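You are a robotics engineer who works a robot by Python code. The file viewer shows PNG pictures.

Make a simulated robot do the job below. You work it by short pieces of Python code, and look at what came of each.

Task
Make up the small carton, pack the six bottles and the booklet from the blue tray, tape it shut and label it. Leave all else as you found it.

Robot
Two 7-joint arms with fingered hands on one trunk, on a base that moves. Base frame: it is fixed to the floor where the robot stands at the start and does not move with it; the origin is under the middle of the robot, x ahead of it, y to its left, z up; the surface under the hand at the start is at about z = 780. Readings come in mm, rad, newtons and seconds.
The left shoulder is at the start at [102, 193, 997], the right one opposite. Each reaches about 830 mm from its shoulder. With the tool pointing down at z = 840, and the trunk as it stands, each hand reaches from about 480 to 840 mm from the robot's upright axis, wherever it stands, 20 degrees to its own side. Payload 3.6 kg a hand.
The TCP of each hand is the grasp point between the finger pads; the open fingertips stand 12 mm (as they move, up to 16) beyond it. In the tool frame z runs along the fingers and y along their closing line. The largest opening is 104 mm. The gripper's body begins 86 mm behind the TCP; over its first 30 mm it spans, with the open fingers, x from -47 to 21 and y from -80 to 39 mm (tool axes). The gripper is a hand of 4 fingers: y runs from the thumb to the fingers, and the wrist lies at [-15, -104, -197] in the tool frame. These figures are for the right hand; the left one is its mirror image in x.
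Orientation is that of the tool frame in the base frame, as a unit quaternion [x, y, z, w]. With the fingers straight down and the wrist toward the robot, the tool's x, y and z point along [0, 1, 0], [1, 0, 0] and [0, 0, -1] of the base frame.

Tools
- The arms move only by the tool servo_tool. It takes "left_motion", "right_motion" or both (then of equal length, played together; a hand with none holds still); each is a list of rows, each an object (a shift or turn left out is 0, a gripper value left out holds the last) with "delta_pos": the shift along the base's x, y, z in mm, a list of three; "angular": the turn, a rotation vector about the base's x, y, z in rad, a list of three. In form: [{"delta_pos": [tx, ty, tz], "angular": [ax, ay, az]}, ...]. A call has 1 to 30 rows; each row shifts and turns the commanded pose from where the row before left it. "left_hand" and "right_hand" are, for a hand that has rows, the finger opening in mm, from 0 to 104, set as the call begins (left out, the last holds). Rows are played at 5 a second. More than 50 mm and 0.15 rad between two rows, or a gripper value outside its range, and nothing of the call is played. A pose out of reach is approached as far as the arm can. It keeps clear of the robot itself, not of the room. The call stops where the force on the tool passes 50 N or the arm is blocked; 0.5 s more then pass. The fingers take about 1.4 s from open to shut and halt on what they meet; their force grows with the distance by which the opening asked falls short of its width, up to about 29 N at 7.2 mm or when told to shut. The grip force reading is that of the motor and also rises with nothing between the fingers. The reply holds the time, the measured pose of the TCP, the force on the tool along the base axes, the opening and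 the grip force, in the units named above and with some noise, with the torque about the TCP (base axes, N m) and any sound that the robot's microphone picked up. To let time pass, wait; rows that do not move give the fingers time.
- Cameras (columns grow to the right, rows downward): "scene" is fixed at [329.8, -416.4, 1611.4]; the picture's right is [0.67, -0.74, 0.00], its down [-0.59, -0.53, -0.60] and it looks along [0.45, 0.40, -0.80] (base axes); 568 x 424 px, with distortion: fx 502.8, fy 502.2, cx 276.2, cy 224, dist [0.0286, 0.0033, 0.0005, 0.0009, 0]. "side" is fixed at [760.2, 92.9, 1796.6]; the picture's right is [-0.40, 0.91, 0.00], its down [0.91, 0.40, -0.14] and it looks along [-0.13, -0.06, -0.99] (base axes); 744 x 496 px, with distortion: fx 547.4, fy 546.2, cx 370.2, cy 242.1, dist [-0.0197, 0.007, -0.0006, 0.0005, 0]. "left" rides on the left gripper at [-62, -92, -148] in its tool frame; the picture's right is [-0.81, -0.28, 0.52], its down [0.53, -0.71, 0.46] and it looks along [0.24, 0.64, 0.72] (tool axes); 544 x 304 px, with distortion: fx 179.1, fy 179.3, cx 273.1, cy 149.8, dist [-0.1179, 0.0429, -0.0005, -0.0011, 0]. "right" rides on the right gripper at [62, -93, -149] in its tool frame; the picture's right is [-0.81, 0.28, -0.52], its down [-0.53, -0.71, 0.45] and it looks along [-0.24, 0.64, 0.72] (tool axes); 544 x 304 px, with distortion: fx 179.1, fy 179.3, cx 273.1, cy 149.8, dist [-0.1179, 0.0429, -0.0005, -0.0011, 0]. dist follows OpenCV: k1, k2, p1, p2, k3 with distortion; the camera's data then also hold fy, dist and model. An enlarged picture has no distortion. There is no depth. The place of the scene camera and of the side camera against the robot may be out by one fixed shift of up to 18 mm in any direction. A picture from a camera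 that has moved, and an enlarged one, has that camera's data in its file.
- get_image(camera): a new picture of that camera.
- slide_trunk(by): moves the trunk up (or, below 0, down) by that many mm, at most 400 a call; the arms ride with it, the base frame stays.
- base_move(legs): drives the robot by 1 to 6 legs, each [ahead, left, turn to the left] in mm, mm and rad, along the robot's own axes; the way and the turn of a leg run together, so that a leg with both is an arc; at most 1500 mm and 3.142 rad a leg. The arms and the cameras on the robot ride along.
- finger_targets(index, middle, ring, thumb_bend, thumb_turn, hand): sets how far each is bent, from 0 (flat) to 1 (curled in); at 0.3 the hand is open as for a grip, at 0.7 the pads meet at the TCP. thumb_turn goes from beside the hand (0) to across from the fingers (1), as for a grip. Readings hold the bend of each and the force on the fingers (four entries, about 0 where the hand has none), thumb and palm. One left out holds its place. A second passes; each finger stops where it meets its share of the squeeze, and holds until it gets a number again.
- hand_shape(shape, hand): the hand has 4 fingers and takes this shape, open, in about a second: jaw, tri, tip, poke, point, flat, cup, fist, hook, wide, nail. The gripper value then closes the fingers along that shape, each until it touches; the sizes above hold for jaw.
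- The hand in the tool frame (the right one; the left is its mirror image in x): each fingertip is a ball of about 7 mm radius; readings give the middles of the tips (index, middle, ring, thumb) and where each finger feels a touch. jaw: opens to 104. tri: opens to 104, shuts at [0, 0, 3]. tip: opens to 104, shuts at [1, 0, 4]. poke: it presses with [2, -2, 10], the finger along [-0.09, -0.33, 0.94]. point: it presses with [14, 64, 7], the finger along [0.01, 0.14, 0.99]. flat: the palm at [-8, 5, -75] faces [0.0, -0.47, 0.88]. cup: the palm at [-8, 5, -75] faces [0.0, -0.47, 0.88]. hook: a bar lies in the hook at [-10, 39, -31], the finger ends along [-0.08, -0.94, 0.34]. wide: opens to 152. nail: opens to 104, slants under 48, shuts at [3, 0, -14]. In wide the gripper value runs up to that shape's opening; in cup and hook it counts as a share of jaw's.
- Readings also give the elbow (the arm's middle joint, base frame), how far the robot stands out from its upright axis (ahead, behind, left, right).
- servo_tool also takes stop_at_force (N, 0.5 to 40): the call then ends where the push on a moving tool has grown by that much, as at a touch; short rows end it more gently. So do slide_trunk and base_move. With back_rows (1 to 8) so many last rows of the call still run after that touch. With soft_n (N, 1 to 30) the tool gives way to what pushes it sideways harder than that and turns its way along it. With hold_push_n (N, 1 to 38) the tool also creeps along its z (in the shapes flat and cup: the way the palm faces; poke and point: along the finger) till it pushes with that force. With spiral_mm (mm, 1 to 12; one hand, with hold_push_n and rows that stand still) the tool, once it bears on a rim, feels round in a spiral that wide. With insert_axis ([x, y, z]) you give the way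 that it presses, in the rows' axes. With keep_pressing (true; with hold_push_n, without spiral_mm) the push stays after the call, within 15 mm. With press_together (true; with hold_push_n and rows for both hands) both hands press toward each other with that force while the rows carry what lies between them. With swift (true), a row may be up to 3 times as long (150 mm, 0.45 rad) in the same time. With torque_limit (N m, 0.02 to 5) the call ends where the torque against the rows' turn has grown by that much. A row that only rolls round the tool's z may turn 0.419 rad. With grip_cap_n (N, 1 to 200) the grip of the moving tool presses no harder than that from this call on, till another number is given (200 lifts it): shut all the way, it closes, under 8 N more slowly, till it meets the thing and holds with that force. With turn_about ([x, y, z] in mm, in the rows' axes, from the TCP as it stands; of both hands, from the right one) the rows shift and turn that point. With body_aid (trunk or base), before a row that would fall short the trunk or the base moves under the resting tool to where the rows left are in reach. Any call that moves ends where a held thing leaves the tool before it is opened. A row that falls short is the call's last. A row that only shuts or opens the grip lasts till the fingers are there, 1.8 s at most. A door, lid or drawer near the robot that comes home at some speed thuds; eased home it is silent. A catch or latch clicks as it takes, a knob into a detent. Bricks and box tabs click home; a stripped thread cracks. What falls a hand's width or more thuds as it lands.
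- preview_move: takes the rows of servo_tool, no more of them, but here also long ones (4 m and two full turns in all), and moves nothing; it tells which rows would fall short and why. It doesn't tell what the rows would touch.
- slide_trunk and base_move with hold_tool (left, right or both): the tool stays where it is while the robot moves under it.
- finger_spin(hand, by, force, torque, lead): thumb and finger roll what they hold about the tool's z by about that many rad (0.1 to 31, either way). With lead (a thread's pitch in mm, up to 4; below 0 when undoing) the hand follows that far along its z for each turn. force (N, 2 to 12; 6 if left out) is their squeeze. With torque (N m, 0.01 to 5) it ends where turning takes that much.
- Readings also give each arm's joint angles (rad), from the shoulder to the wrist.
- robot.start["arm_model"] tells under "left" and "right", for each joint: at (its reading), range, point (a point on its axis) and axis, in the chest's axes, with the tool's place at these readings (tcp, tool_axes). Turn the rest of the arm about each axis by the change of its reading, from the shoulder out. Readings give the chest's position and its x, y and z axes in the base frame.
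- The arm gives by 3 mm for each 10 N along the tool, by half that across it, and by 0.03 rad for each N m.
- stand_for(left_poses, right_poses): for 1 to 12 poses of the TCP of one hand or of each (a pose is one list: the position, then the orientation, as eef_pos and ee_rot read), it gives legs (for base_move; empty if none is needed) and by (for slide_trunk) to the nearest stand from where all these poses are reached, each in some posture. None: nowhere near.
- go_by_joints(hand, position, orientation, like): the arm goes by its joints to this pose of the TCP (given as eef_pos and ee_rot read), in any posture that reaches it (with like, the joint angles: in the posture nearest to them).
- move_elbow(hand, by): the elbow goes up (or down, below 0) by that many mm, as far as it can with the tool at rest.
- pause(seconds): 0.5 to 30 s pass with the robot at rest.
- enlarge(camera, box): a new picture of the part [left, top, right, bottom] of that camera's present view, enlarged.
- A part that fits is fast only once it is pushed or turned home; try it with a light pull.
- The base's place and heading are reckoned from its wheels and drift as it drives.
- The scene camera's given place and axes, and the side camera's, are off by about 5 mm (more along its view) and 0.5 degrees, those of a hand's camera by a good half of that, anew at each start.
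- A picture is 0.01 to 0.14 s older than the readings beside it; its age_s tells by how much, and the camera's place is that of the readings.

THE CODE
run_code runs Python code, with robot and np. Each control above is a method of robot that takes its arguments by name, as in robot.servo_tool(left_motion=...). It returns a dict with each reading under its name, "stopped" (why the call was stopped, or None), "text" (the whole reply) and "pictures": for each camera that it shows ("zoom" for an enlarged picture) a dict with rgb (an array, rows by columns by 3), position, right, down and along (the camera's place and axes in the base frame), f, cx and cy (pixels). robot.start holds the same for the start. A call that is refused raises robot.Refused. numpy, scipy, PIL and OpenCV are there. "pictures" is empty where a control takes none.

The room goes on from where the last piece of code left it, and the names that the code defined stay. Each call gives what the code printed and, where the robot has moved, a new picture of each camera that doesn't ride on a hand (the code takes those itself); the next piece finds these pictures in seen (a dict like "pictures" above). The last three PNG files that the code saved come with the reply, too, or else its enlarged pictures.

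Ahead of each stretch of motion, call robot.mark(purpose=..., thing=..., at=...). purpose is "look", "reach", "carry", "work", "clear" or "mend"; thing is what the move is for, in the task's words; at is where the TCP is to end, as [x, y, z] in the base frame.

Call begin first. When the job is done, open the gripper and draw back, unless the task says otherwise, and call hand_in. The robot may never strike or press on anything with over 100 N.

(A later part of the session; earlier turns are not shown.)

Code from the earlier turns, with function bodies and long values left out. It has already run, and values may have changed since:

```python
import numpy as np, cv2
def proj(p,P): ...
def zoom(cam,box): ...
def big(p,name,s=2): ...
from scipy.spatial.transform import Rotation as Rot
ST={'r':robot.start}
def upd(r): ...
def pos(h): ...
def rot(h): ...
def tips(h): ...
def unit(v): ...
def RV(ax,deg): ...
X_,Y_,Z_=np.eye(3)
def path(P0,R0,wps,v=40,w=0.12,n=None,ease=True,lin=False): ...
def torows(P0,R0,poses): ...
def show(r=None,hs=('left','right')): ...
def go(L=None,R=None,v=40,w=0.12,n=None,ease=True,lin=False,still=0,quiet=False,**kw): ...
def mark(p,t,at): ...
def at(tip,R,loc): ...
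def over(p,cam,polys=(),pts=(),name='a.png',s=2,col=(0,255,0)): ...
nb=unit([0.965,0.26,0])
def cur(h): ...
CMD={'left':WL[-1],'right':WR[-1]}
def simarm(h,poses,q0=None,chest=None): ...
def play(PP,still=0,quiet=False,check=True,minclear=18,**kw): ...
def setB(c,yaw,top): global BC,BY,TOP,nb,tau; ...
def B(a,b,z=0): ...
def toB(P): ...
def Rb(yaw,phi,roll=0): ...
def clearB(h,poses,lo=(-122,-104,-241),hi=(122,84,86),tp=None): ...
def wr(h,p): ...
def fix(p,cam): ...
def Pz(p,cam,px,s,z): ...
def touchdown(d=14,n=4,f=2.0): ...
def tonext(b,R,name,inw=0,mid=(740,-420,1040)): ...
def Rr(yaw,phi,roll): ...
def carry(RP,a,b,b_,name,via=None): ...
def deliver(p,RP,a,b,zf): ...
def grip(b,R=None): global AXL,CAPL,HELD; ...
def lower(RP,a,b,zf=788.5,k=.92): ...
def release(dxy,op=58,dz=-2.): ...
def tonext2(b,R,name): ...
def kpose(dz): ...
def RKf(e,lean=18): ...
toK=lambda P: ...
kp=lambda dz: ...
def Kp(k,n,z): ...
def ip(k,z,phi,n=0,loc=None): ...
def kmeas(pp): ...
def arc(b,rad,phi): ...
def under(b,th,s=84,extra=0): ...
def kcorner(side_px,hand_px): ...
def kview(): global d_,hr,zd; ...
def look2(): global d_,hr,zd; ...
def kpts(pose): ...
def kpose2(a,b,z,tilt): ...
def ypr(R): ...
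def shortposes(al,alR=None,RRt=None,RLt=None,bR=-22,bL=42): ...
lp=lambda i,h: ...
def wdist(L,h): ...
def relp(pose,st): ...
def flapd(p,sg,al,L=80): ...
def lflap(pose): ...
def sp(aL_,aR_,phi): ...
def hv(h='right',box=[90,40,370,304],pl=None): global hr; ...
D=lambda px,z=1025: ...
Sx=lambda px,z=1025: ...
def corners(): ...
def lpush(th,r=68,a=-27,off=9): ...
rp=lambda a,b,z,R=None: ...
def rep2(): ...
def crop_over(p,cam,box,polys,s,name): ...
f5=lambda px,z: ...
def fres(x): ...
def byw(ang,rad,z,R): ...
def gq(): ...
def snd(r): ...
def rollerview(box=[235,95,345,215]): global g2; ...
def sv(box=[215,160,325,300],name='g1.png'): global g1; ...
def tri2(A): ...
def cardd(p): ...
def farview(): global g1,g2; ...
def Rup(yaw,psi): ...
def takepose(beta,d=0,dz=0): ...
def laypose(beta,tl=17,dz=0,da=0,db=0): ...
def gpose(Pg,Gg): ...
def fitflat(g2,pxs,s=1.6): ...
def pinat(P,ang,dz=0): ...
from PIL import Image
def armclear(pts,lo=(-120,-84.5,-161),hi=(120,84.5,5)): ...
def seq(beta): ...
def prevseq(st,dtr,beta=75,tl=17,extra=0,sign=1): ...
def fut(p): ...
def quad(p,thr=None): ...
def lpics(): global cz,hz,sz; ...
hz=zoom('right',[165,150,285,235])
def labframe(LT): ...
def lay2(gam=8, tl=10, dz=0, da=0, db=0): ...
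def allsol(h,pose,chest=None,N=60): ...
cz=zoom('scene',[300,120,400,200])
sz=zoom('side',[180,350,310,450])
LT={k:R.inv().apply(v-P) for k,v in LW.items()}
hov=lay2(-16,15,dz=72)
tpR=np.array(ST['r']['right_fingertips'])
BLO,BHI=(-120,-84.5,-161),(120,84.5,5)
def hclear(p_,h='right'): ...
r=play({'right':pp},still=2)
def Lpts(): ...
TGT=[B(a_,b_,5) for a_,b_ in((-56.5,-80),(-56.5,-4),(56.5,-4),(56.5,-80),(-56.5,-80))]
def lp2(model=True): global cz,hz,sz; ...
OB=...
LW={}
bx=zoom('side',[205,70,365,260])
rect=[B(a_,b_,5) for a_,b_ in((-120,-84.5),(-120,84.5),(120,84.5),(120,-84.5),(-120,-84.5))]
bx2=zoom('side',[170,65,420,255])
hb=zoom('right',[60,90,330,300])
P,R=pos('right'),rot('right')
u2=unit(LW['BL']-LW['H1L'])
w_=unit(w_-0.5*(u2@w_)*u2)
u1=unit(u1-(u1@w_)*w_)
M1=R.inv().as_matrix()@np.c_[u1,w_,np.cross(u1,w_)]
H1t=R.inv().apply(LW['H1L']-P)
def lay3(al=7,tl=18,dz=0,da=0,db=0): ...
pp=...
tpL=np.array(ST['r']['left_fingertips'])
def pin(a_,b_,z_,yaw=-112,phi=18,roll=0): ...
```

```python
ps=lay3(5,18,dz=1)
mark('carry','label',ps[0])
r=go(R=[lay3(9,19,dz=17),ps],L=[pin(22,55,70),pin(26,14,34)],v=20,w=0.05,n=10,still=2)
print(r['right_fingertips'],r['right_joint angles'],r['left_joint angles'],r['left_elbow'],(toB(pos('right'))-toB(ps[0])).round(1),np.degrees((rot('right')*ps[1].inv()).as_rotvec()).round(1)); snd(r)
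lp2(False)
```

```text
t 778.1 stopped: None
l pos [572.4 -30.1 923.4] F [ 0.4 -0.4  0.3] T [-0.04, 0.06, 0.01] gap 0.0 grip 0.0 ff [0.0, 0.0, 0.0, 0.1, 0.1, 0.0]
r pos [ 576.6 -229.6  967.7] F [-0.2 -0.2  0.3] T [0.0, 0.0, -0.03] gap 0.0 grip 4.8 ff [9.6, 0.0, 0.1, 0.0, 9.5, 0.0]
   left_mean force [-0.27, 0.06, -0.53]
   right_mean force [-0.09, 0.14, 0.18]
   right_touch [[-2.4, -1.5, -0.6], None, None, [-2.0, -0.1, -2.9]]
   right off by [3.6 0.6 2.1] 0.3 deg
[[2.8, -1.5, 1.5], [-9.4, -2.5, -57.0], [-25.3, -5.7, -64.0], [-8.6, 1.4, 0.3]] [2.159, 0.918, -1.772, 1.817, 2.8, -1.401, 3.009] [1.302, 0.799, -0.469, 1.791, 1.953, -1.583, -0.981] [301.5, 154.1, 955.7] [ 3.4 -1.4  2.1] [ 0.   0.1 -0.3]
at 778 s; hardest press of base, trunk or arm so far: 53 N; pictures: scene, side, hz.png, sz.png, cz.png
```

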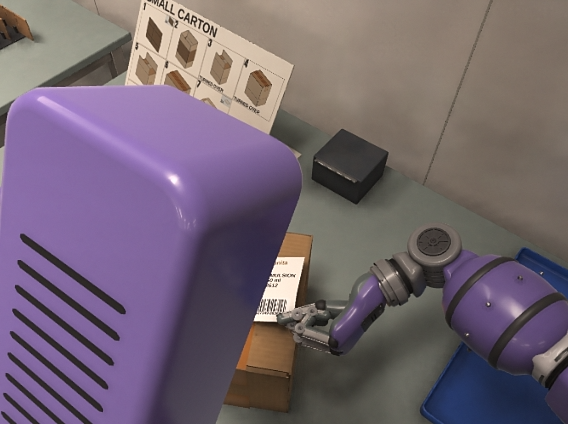

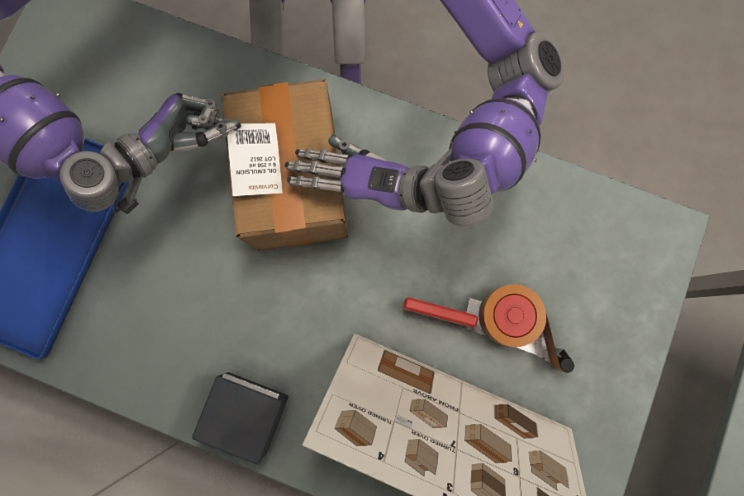

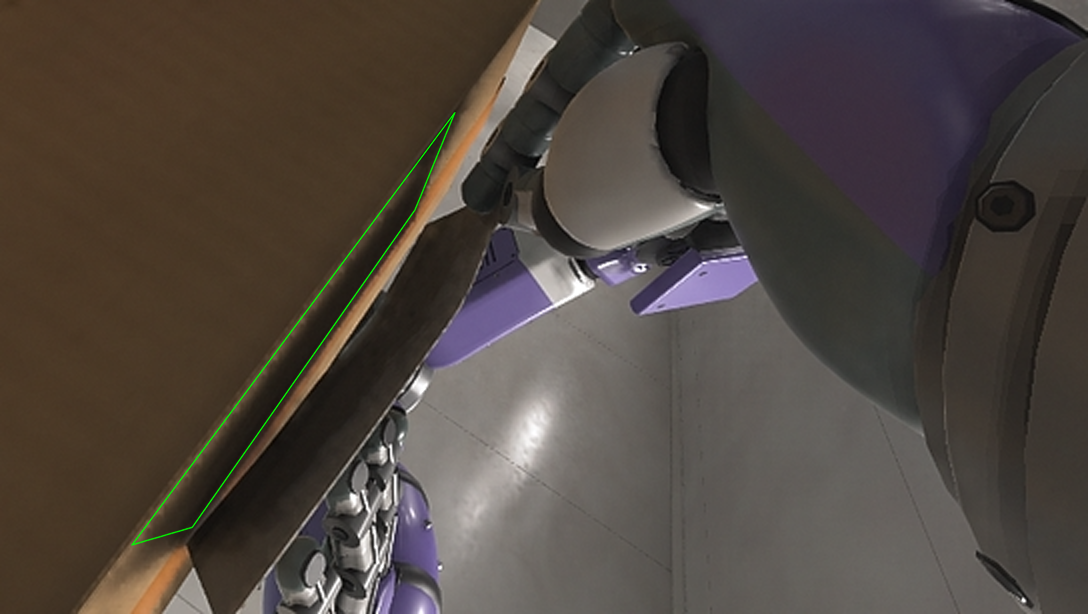

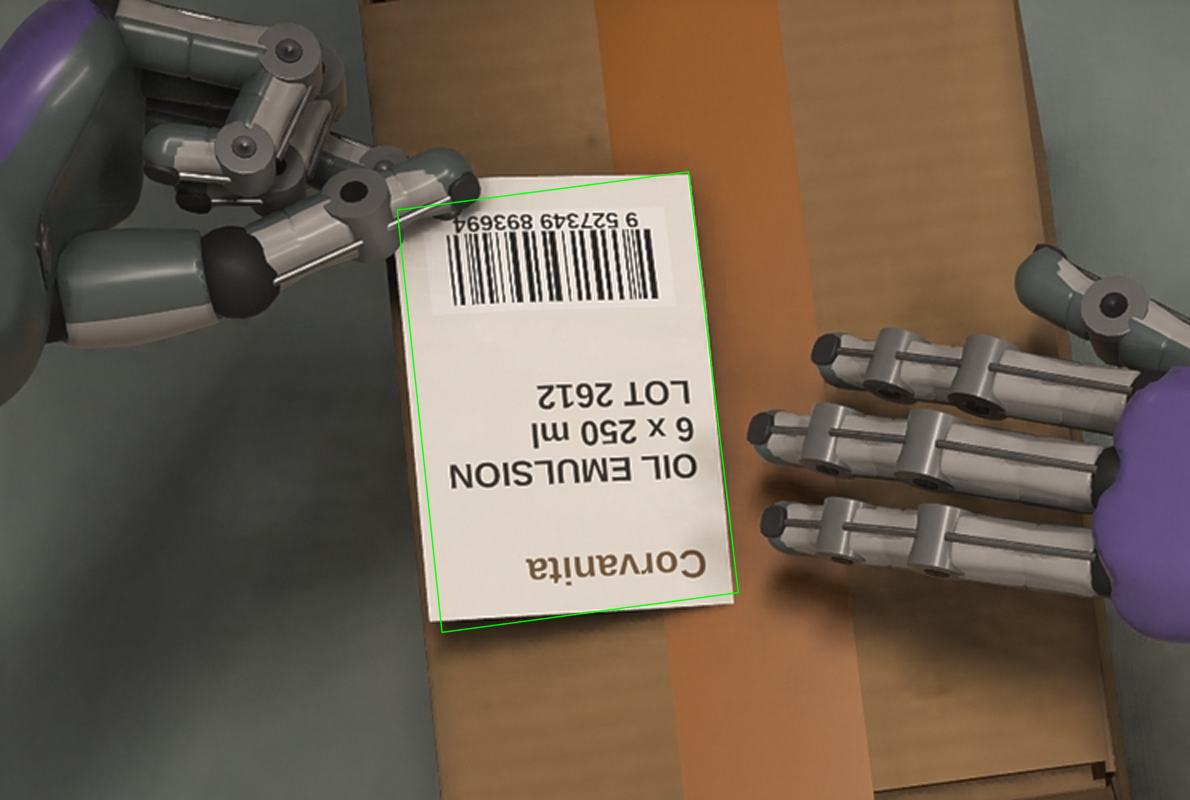

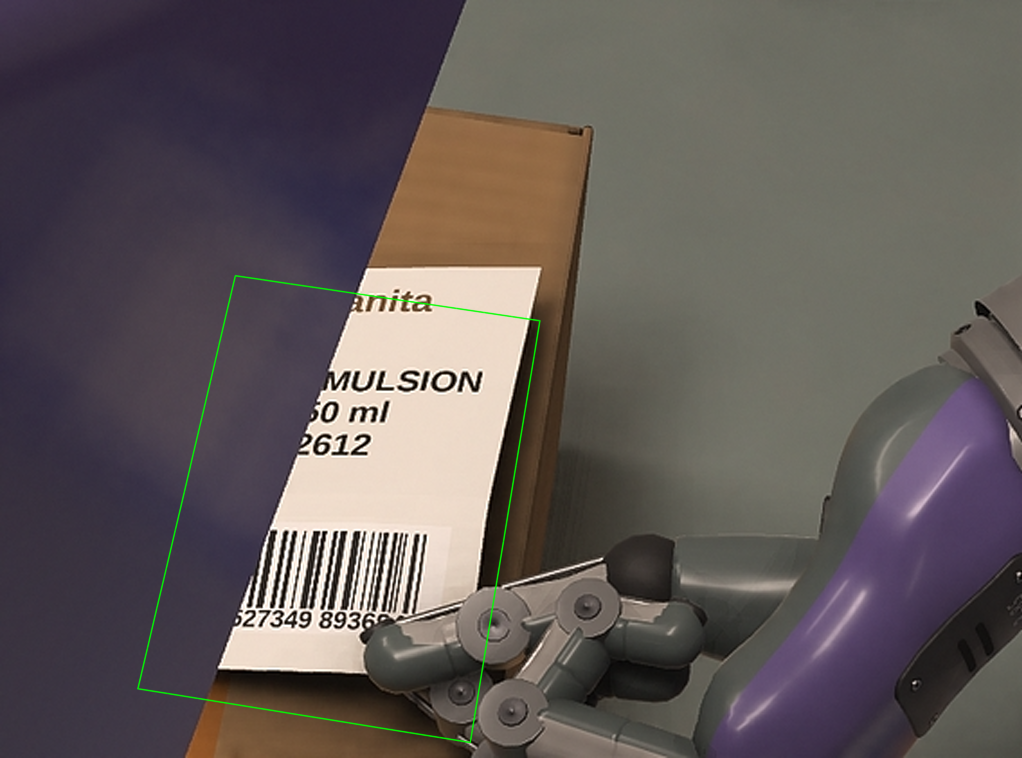

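```python
OB={'FL':[(sz,'side',1.6,(688,174)),(hz,'right',2,(425,226))],
 'BL':[(sz,'side',1.6,(733,603)),(hz,'right',2,(188,545))],
 'BR':[(sz,'side',1.6,(429,621)),(cz,'scene',1.8,(541,267))]}
for k,v in OB.items():
    X,e=tri2(v); print(k,toB(X).round(1),[float(a) for a in e])
print(toB(Pz(sz,'side',(733,603),1.6,946.3)).round(1))
print([toB(t).round(1) for t in tips('left')])
```

```text
FL [-53.2  -3.2  12.1] [0.2, 0.2]
BL [59.7 -5.3  7.1] [0.0, 0.0]
BR [ 58.6 -78.7  25.2] [0.3, 0.3]
[59.2 -5.5  5.3]
[array([ 8.6, 33.2, 36.4]), array([26. , 14.5, 34.5]), array([50.1, 14.9, 35.7]), array([-1.4, 86.7, 43.5])]
at 778 s; hardest press of base, trunk or arm so far: 53 N; pictures: none, as the robot has not moved
```

```python
P,R=pos('right'),rot('right'); CMD.clear()
tR=(P-3*tau+0.7*nb-4*Z_,RV(Z_,0.6)*R)
mark('work','label',pin(26,-14,11)[0])
ppR=path(P,R,[tR],n=3,ease=False)+[tR]*4
ppL=path(*cur('left'),[pin(26,-8,28),pin(26,-14,19),pin(26,-14,11)],n=7)
r=play({'left':ppL,'right':ppR},still=2); rep2(); snd(r)
lp2(False)
```

```text
t 780.0 stopped: None
l pos [586.1 -53.9 901.4] F [-0.1  0.   1.1] T [-0.06, -0.02, 0.03] gap 0.0 grip 0.0 ff [0.0, 0.9, 0.0, 0.0, 0.1, 0.1]
r pos [ 573.7 -230.4  964.1] F [0.4 0.  0. ] T [-0.01, 0.01, -0.01] gap 0.0 grip 4.9 ff [9.6, 0.0, 0.0, 0.1, 9.5, 0.0]
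   left_mean force [-0.51, 0.2, 0.87]
   left_touch [None, [10.9, 104.5, -14.4], None, None]
   right_mean force [0.03, 0.01, 0.46]
   right_touch [[-2.0, -0.7, -0.8], None, None, [-1.8, 0.0, -2.8]]
l [-0.3  0.4  0.9] [0.0, 0.9, 0.0, 0.0, 0.1, 0.1] [array([ 7.,  5., 13.]), array([ 25., -14.,  12.]), array([ 49., -13.,  13.]), array([-3., 59., 21.])]
r [ 0.  -0.   0.5] [9.6, 0.0, 0.0, 0.1, 9.5, 0.0] [array([-51., -64.,  20.]), array([ -56., -117.,   47.]), array([ -56., -120.,   65.]), array([-56., -62.,  31.])]
at 780 s; hardest press of base, trunk or arm so far: 53 N; pictures: scene, side, hz.png, sz.png, cz.png
```

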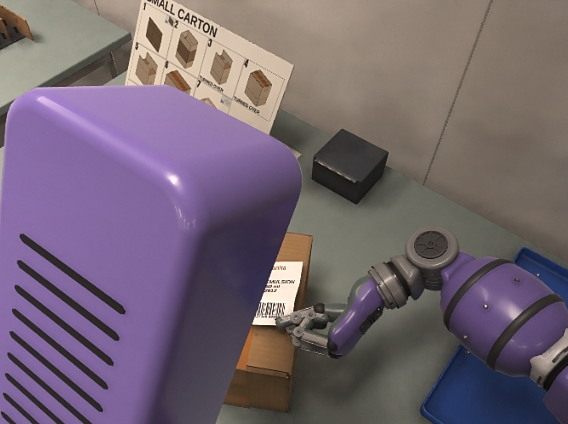

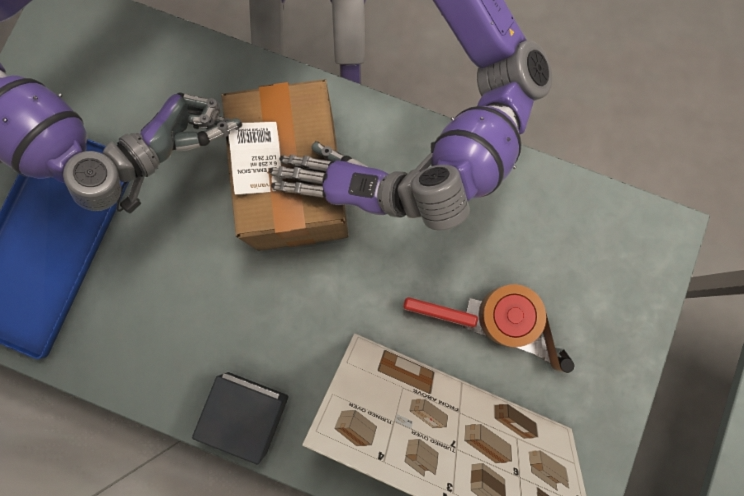

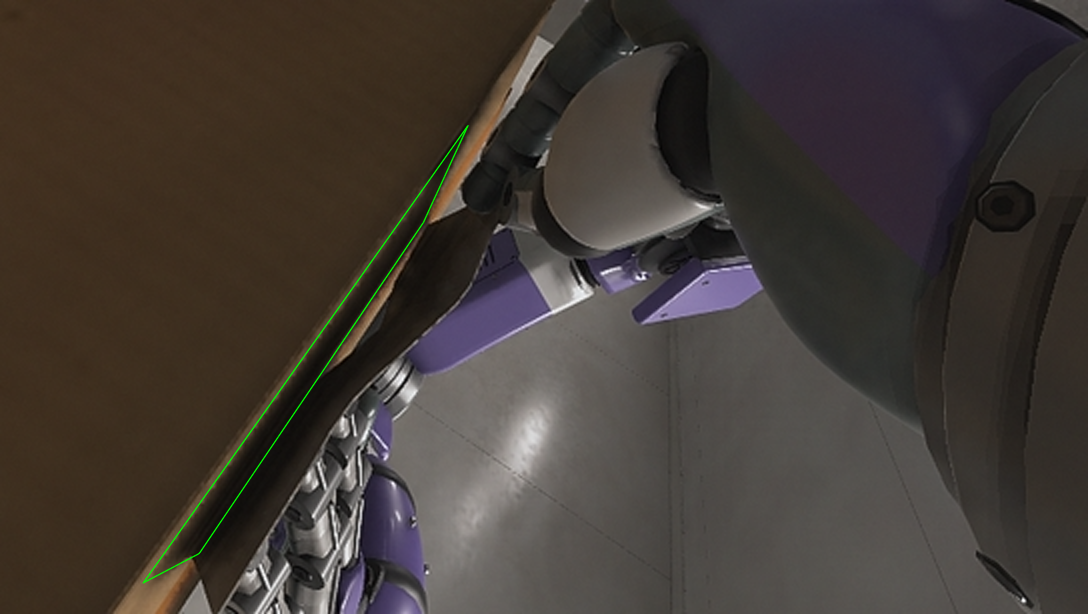

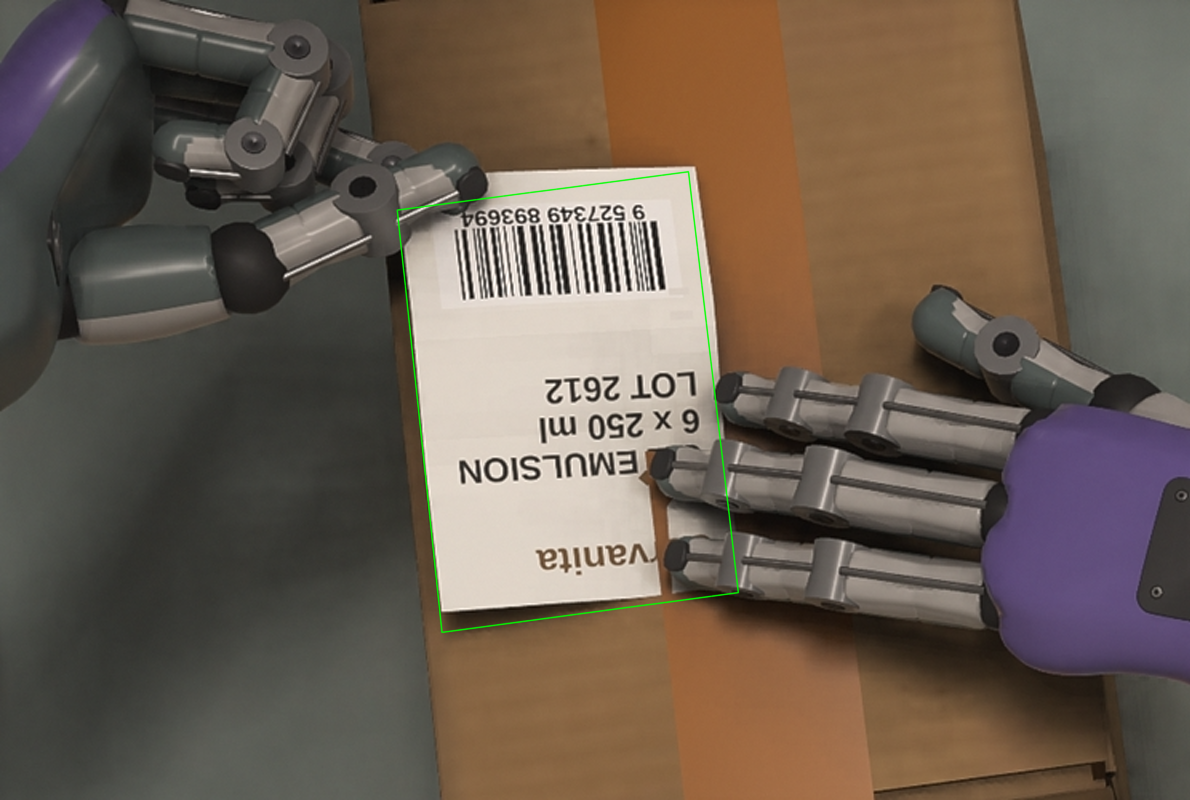

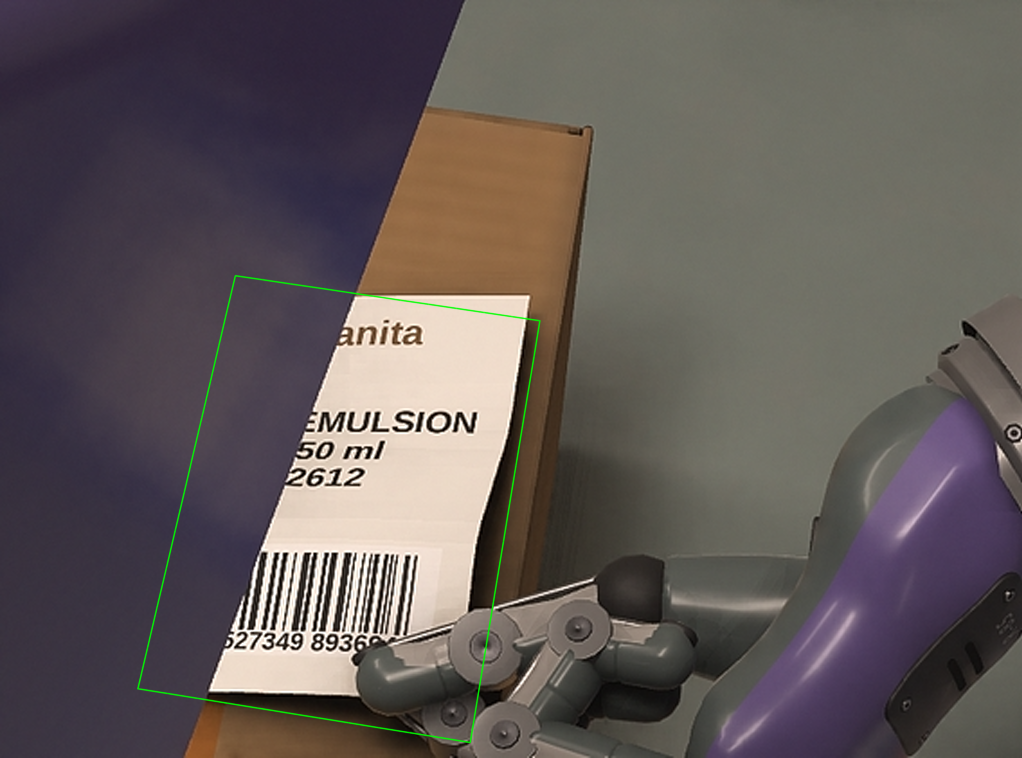

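```python
z1=zoom('side',[250,158,310,200]); big(z1,'z1.png',1.7)
hl=robot.get_image(camera='left')['pictures']['left']; c=proj(fix(hl,'left'),B(20,-30,5))[0]; print(c)
z2=zoom('left',[c[0]-65,c[1]-40,c[0]+65,c[1]+40]); big(z2,'z2.png',2.2)
z3=zoom('right',[170,190,290,304]); im=z3['rgb'].astype(float); Image.fromarray(np.clip(255*(im/255)**0.5,0,255).astype(np.uint8)).resize((1197,675),Image.LANCZOS).save('z3.png')
```

```text
[241.8 115.1]
at 780 s; hardest press of base, trunk or arm so far: 53 N; pictures: z1.png, z2.png, z3.png
```

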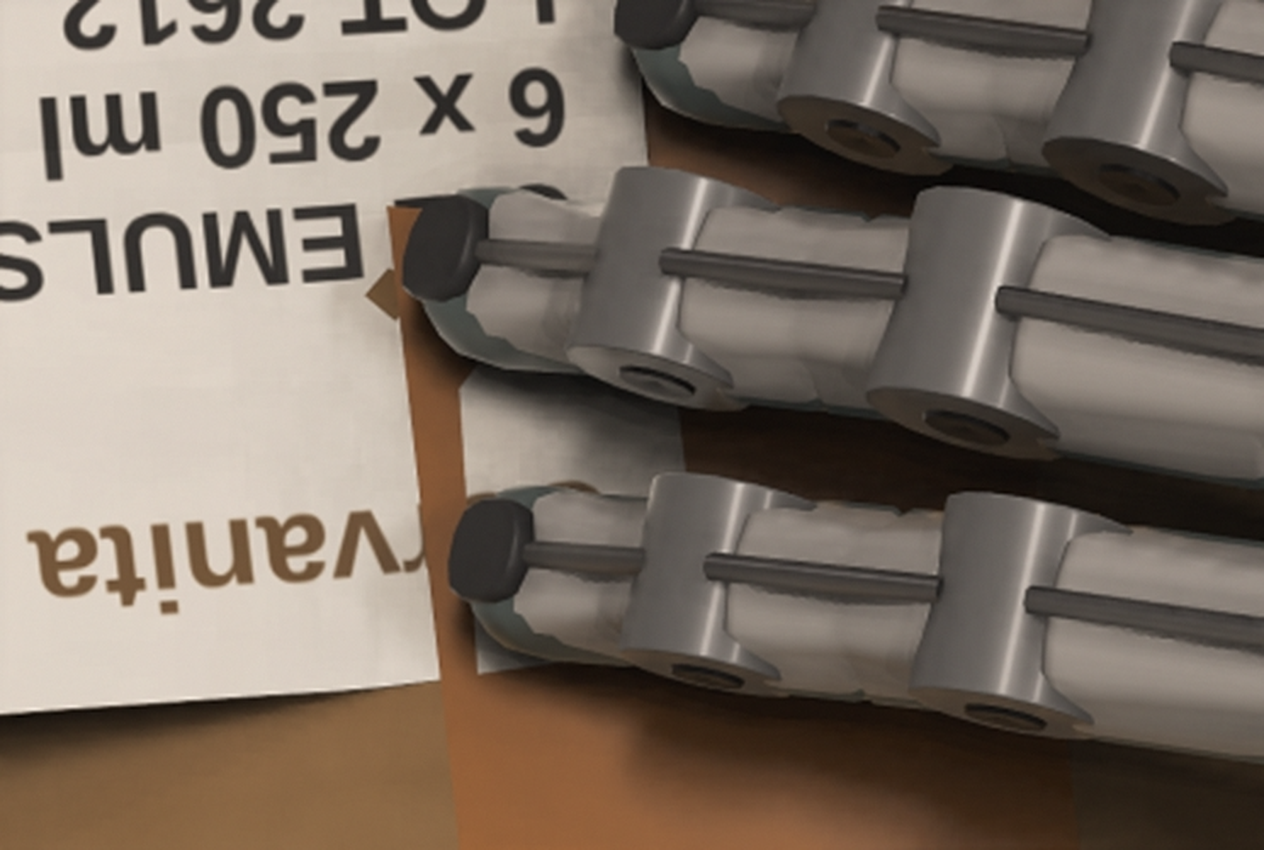

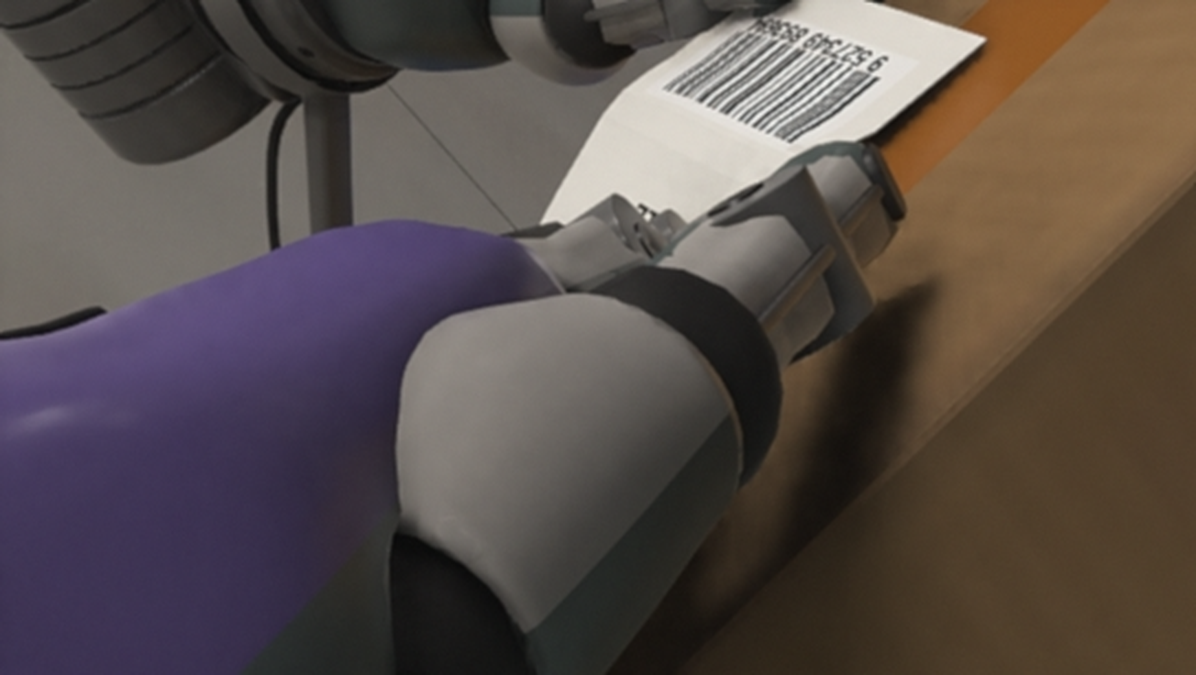

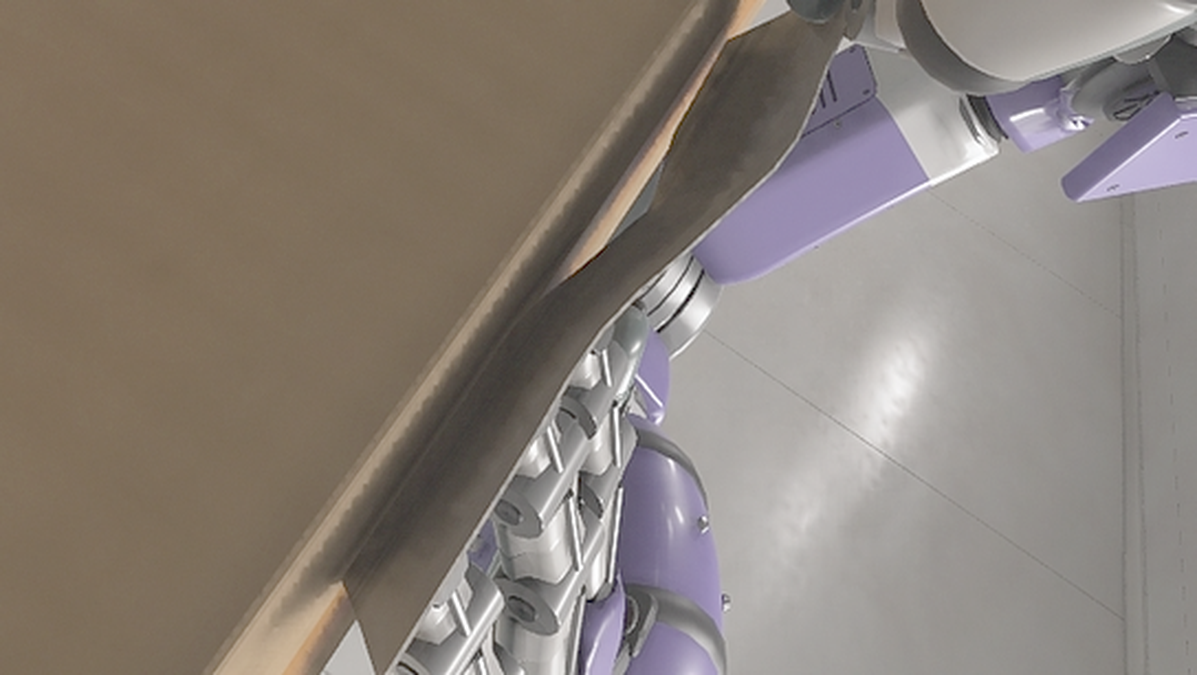

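```python
r=play({'left':[pin(26,-14,9),pin(26,-14,7)]},still=2); rep2(); snd(r)
z1=zoom('side',[215,110,315,205]); big(z1,'z1.png',1.5)
mark('clear','label',pos('right')-70*nb+25*Z_)
r=upd(robot.servo_tool(right_motion=[{'delta_pos':[0,0,0]}]*3,right_hand=34)); show(r); rep2(); snd(r)
sz=zoom('side',[175,95,345,225]); over(sz,'side',[TGT],[],'sz.png',1.6)
hz=zoom('right',[150,130,420,304]); im=hz['rgb'].astype(float); Image.fromarray(np.clip(255*(im/255)**0.6,0,255).astype(np.uint8)).resize((1197,675),Image.LANCZOS).save('hz.png')
```

```text
t 781.3 stopped: None
l pos [588.3 -54.  896.9] F [-0.9 -0.9  5.3] T [-0.39, -0.1, -0.06] gap 0.0 grip 0.0 ff [1.1, 3.4, 0.4, 0.0, 0.0, 0.0]
   left_mean force [-0.71, 0.24, 4.81]
   left_touch [[-12.1, 96.1, -20.6], [10.5, 106.3, -17.5], [33.2, 96.6, -20.0], None]
   right_mean force [0.56, 0.23, -0.22]
   right_touch [[-2.6, -1.0, -0.7], None, None, [-1.6, 0.5, -3.2]]
l [-0.5  0.6  4.8] [1.1, 3.4, 0.4, 0.0, 0.0, 0.0] [array([ 9.,  5., 12.]), array([ 26., -14.,  12.]), array([ 50., -14.,  12.]), array([-0., 59., 17.])]
r [ 0.6 -0.1 -0.2] [9.7, 0.0, 0.1, 0.0, 9.5, 0.1] [array([-51., -64.,  20.]), array([ -56., -117.,   47.]), array([ -57., -119.,   65.]), array([-56., -62.,  30.])]
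t 783.0 stopped: None
l pos [589.1 -55.2 898.8] F [ 0.  -1.8  7.8] T [-0.58, -0.26, -0.05] gap 96.0 grip 0.1 ff [0.7, 3.1, 3.6, 0.0, 0.0, 0.0]
r pos [ 570.3 -232.1  963. ] F [-2.8 -1.3  3.1] T [-0.03, 0.02, 0.04] gap 40.3 grip 0.1 ff [0.6, 0.0, 0.0, 0.0, 0.0, 0.0]
   left_mean force [-0.36, -1.37, 6.54]
   left_touch [[-11.2, 94.1, -18.1], [11.1, 104.4, -14.8], [32.3, 95.1, -18.0], None]
   right_mean force [0.57, 0.75, -0.31]
   right_touch [[-6.5, 28.4, 6.6], None, None, None]
l [-1.  -1.   6.5] [0.7, 3.1, 3.6, 0.0, 0.0, 0.0] [array([10.,  4., 12.]), array([ 26., -13.,  11.]), array([ 51., -13.,  10.]), array([-0., 58., 19.])]
r [ 0.9  0.3 -0.3] [0.6, 0.0, 0.0, 0.0, 0.0, 0.0] [array([-87., -60.,  16.]), array([ -59., -108.,   43.]), array([ -58., -112.,   62.]), array([-32., -61.,  27.])]
at 783 s; hardest press of base, trunk or arm so far: 53 N; pictures: scene, side, z1.png, sz.png, hz.png
```

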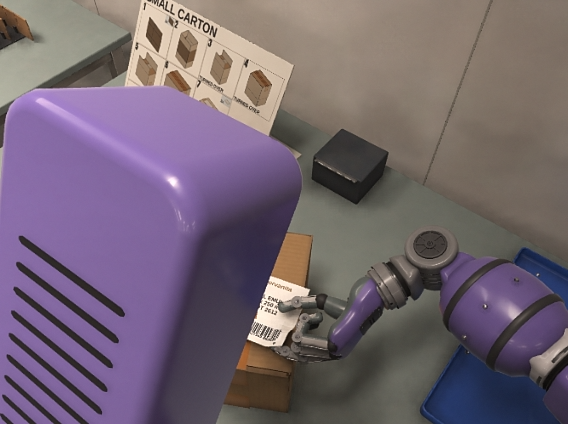

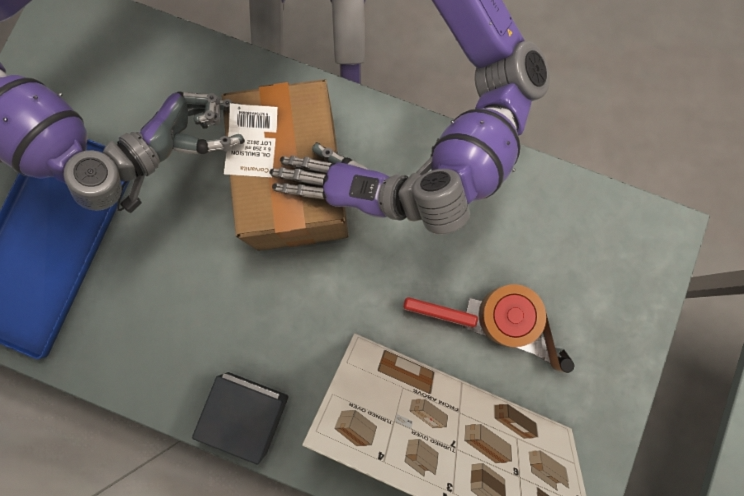

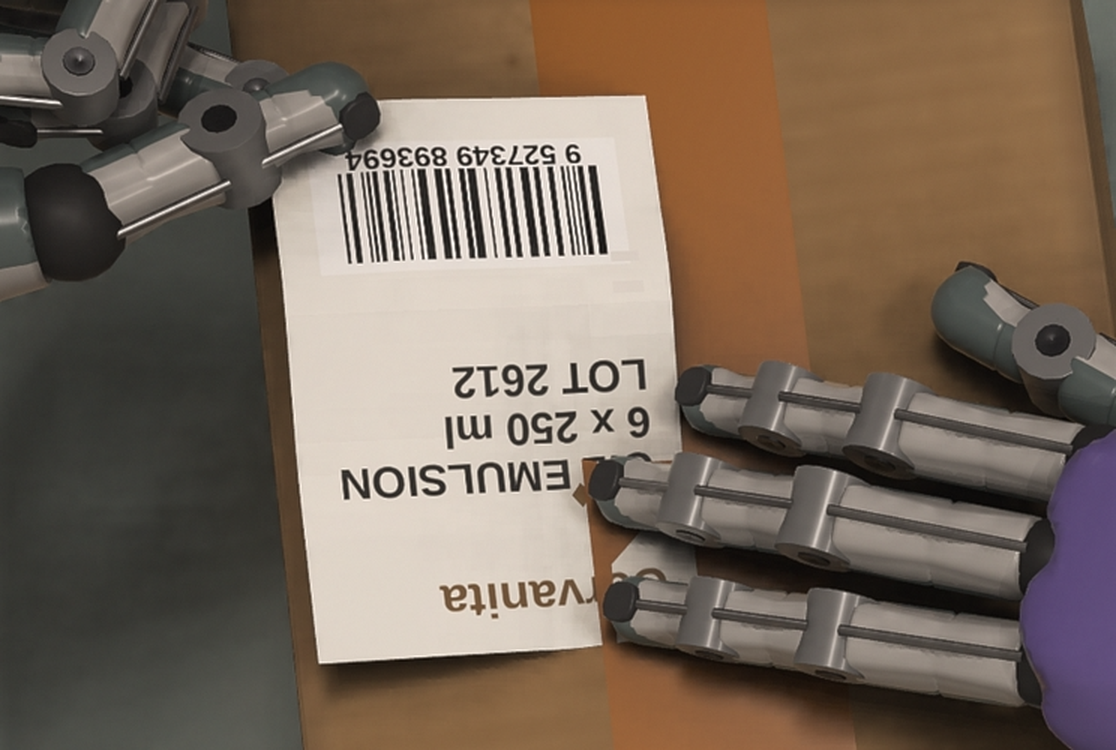

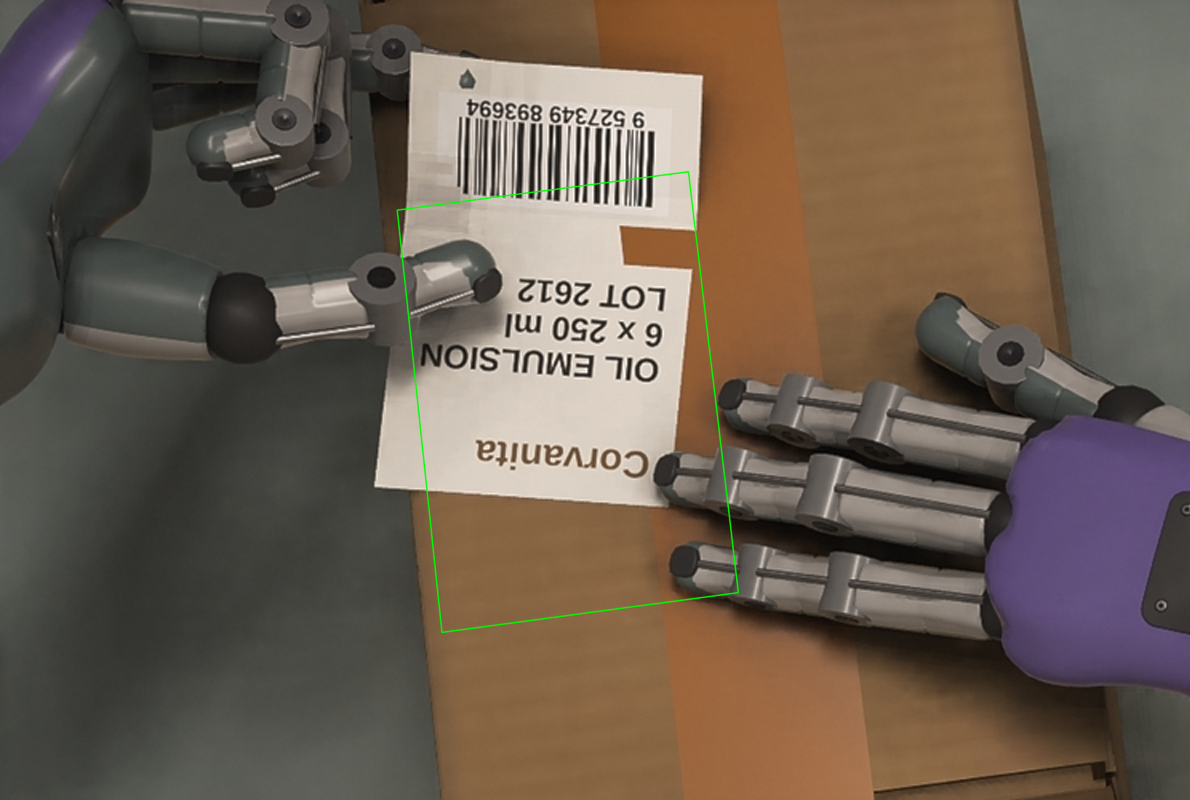

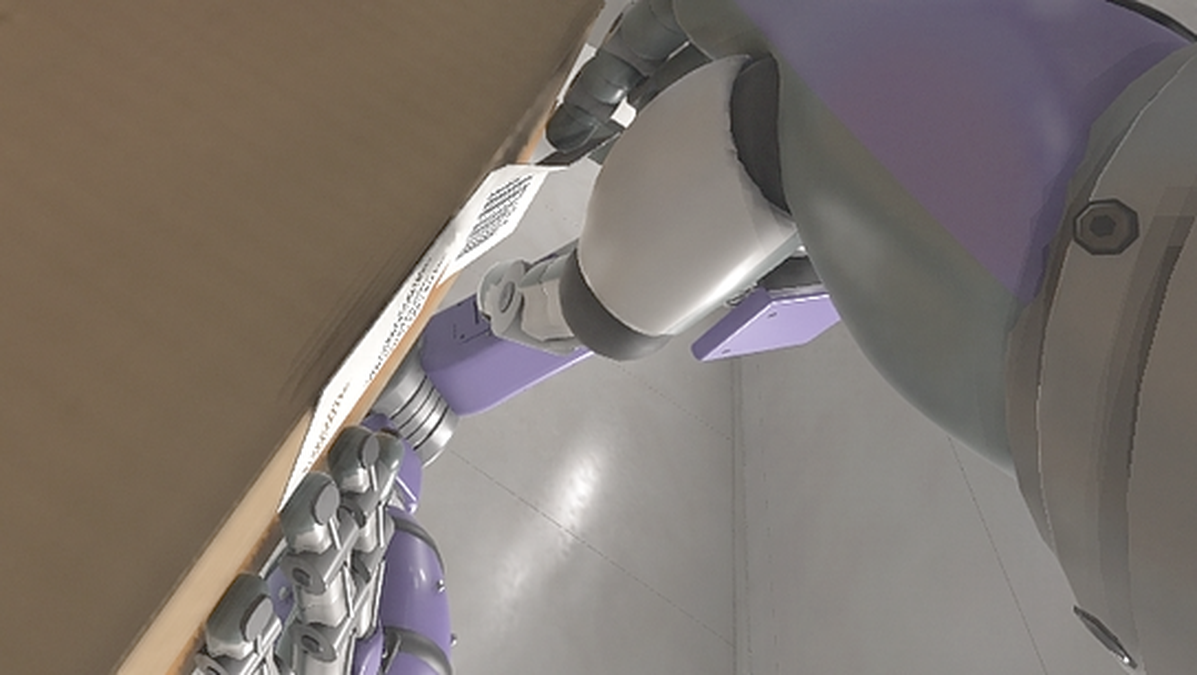

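```python
for k,px in(('BR',(375,487)),('BL',(668,506)),('H1L',(693,250)),('H1R',(405,235))): print(k,toB(Pz(sz,'side',px,1.6,946.5)).round(1))
cz=zoom('scene',[230,265,340,365]); over(cz,'scene',[TGT],[tips('right')[0]],'cz.png',2)
print([toB(t).round(1) for t in tips('right')],ST['r']['right_fingertips'],ST['r']['right_joint angles'])
z1=zoom('side',[205,85,295,145]); over(z1,'side',[],[tips('right')[0]],'z1.png',1.5)
hl=robot.get_image(camera='left')['pictures']['left']; c=proj(fix(hl,'left'),B(-55,-40,5))[0]; print(c)
z2=zoom('left',[c[0]-55,c[1]-33,c[0]+55,c[1]+33]); over(z2,'left',[],[tips('right')[0]],'z2.png',2.2)
```

```text
BR [ 16.5 -92.9   5.5]
BL [ 31.8 -19.1   5.5]
H1L [-35.   -5.    5.5]
H1R [-49.2 -78.5   5.5]
[array([-87.4, -60.5,  16.2]), array([ -58.6, -107.7,   43.4]), array([ -57.6, -111.5,   61.8]), array([-32.2, -61.3,  27.4])] [[-1.4, 31.1, 3.4], [-9.0, -2.8, -47.5], [-25.2, -7.5, -55.9], [-1.2, -25.3, 2.9]] [2.149, 0.915, -1.772, 1.822, 2.791, -1.405, 3.0]
[274.2  82.9]
at 783 s; hardest press of base, trunk or arm so far: 53 N; pictures: cz.png, z1.png, z2.png
```

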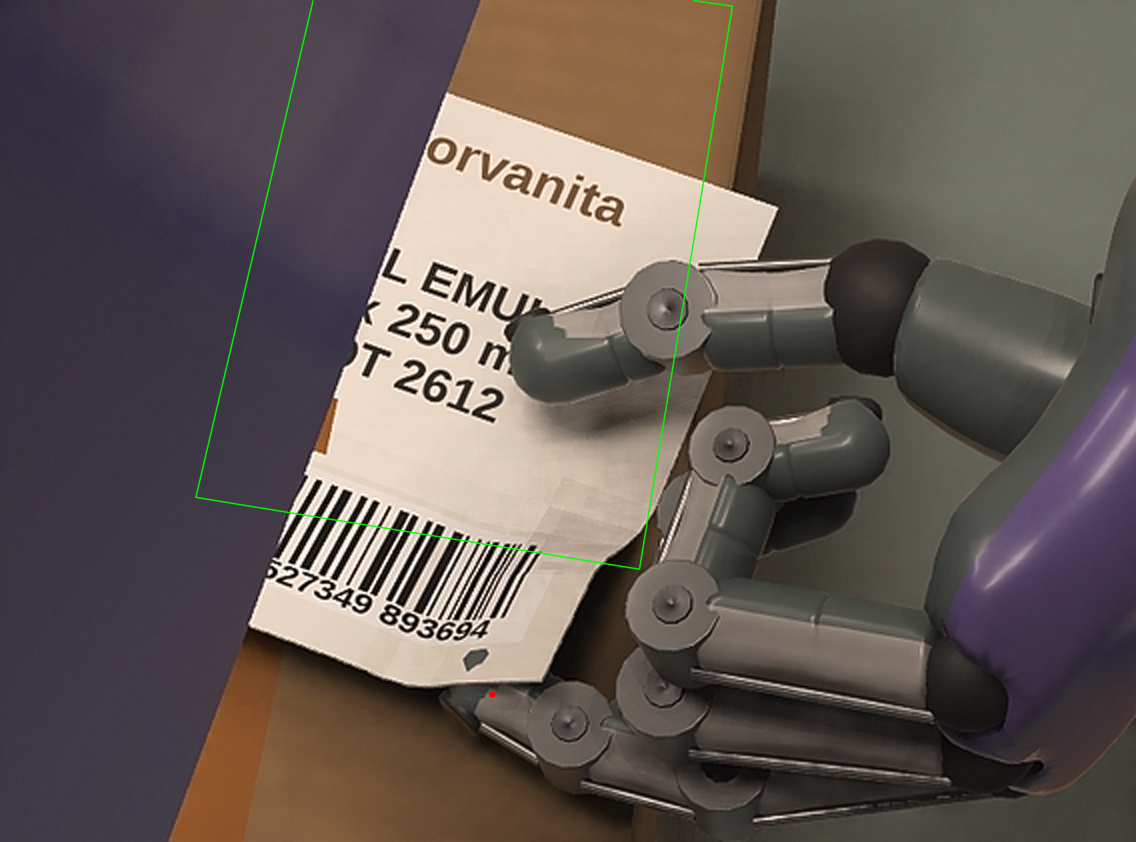

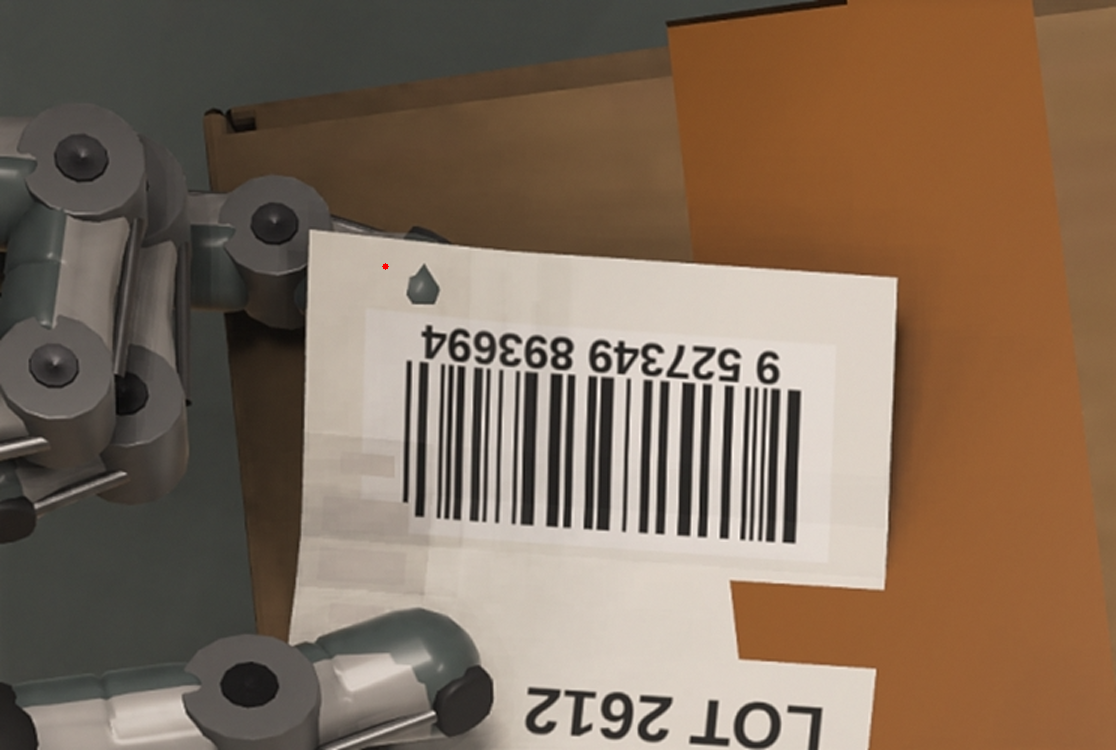

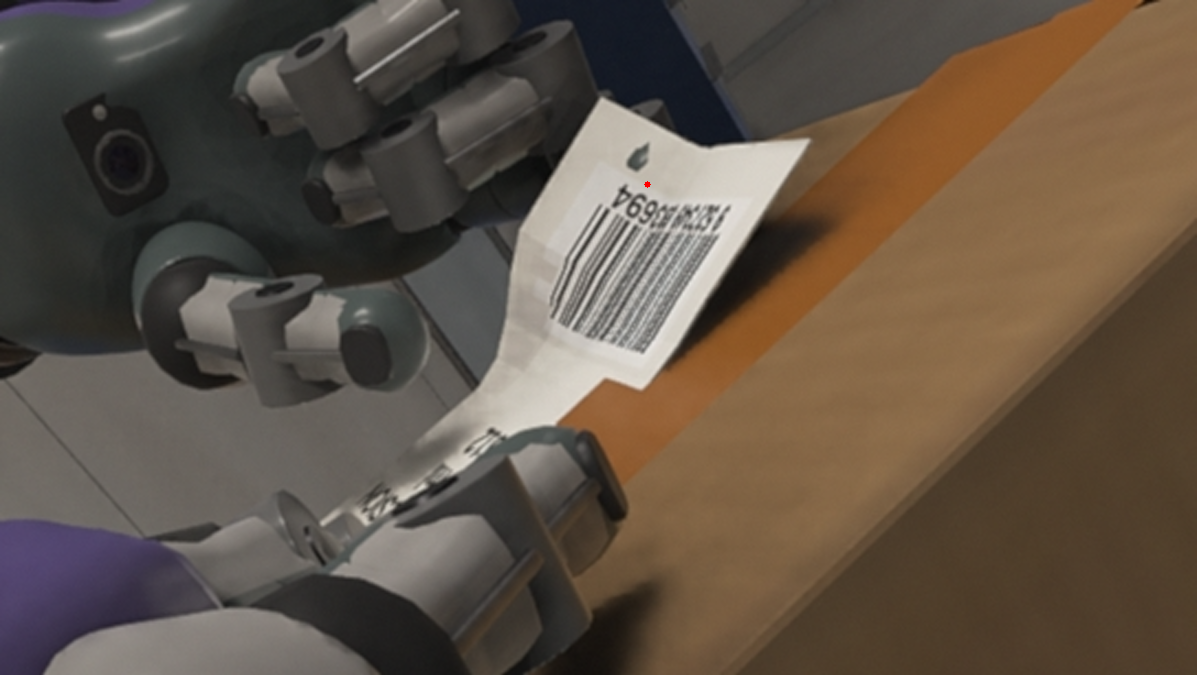

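```python
P,R=pos('right'),rot('right'); CMD.pop('right',None)
IT=np.array(ST['r']['right_fingertips'][0]); I0=tips('right')[0].copy(); R0_=R
def steer(f,dz=0): return at(I0+f*(35.7*tau-8.5*nb)+dz*Z_,RV(Z_,11.7*f)*R0_,IT)
full=[steer(f,2) for f in np.linspace(0.2,1,5)]
print(robot.preview_move(right_motion=torows(P,R,full))['text'].split('\n')[0][:300]); o=simarm('right',full); print(o[-1][0].round(2),o[-1][2],[round(hclear(p_)) for p_ in full])
mark('mend','label',steer(1)[0])
ppL=path(*cur('left'),[pin(26,-12,24),pin(26,-4,34)],n=5)
ppR=[(P,R)]*2+[steer(f,1.5) for f in(0.1,0.24,0.35)]
r=play({'left':ppL,'right':ppR},still=2); rep2(); snd(r)
sz=zoom('side',[175,85,345,215]); over(sz,'side',[TGT],[tips('right')[0]],'sz.png',1.6)
cz=zoom('scene',[230,255,340,355]); over(cz,'scene',[TGT],[tips('right')[0]],'cz.png',1.8)
```

```text
every row is in reach
[ 2.1  0.7 -1.8  1.5  2.8 -1.7  2.9] 0.00042887711963122846 [-1, -1, -1, -1, -1]
t 785.0 stopped: None
l pos [585.1 -46.5 921.6] F [0. 0. 0.] T [0.0, 0.04, 0.01] gap 96.0 grip 0.1 ff [0.0, 0.1, 0.0, 0.0, 0.0, 0.1]
r pos [ 584.1 -225.7  965. ] F [-0.1 -0.8  2.8] T [-0.02, 0.01, 0.01] gap 28.2 grip 0.0 ff [0.4, 0.0, 0.0, 0.0, 0.0, 0.0]
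   left_mean force [-0.02, 0.09, 0.11]
   right_mean force [1.59, -0.82, 2.49]
   right_touch [[0.2, 16.9, 4.6], None, None, None]
   left off by [ 2.9 -1.  -1.9] 0.4 deg
l [0.  0.1 0.1] [0.0, 0.1, 0.0, 0.0, 0.0, 0.1] [array([11., 12., 33.]), array([29., -6., 32.]), array([51., -4., 31.]), array([ 1., 66., 42.])]
r [ 0.9 -1.5  2.5] [0.4, 0.0, 0.0, 0.0, 0.0, 0.0] [array([-64., -63.,  18.]), array([ -40., -109.,   46.]), array([ -39., -113.,   64.]), array([-17., -61.,  29.])]
at 785 s; hardest press of base, trunk or arm so far: 53 N; pictures: scene, side, sz.png, cz.png
```

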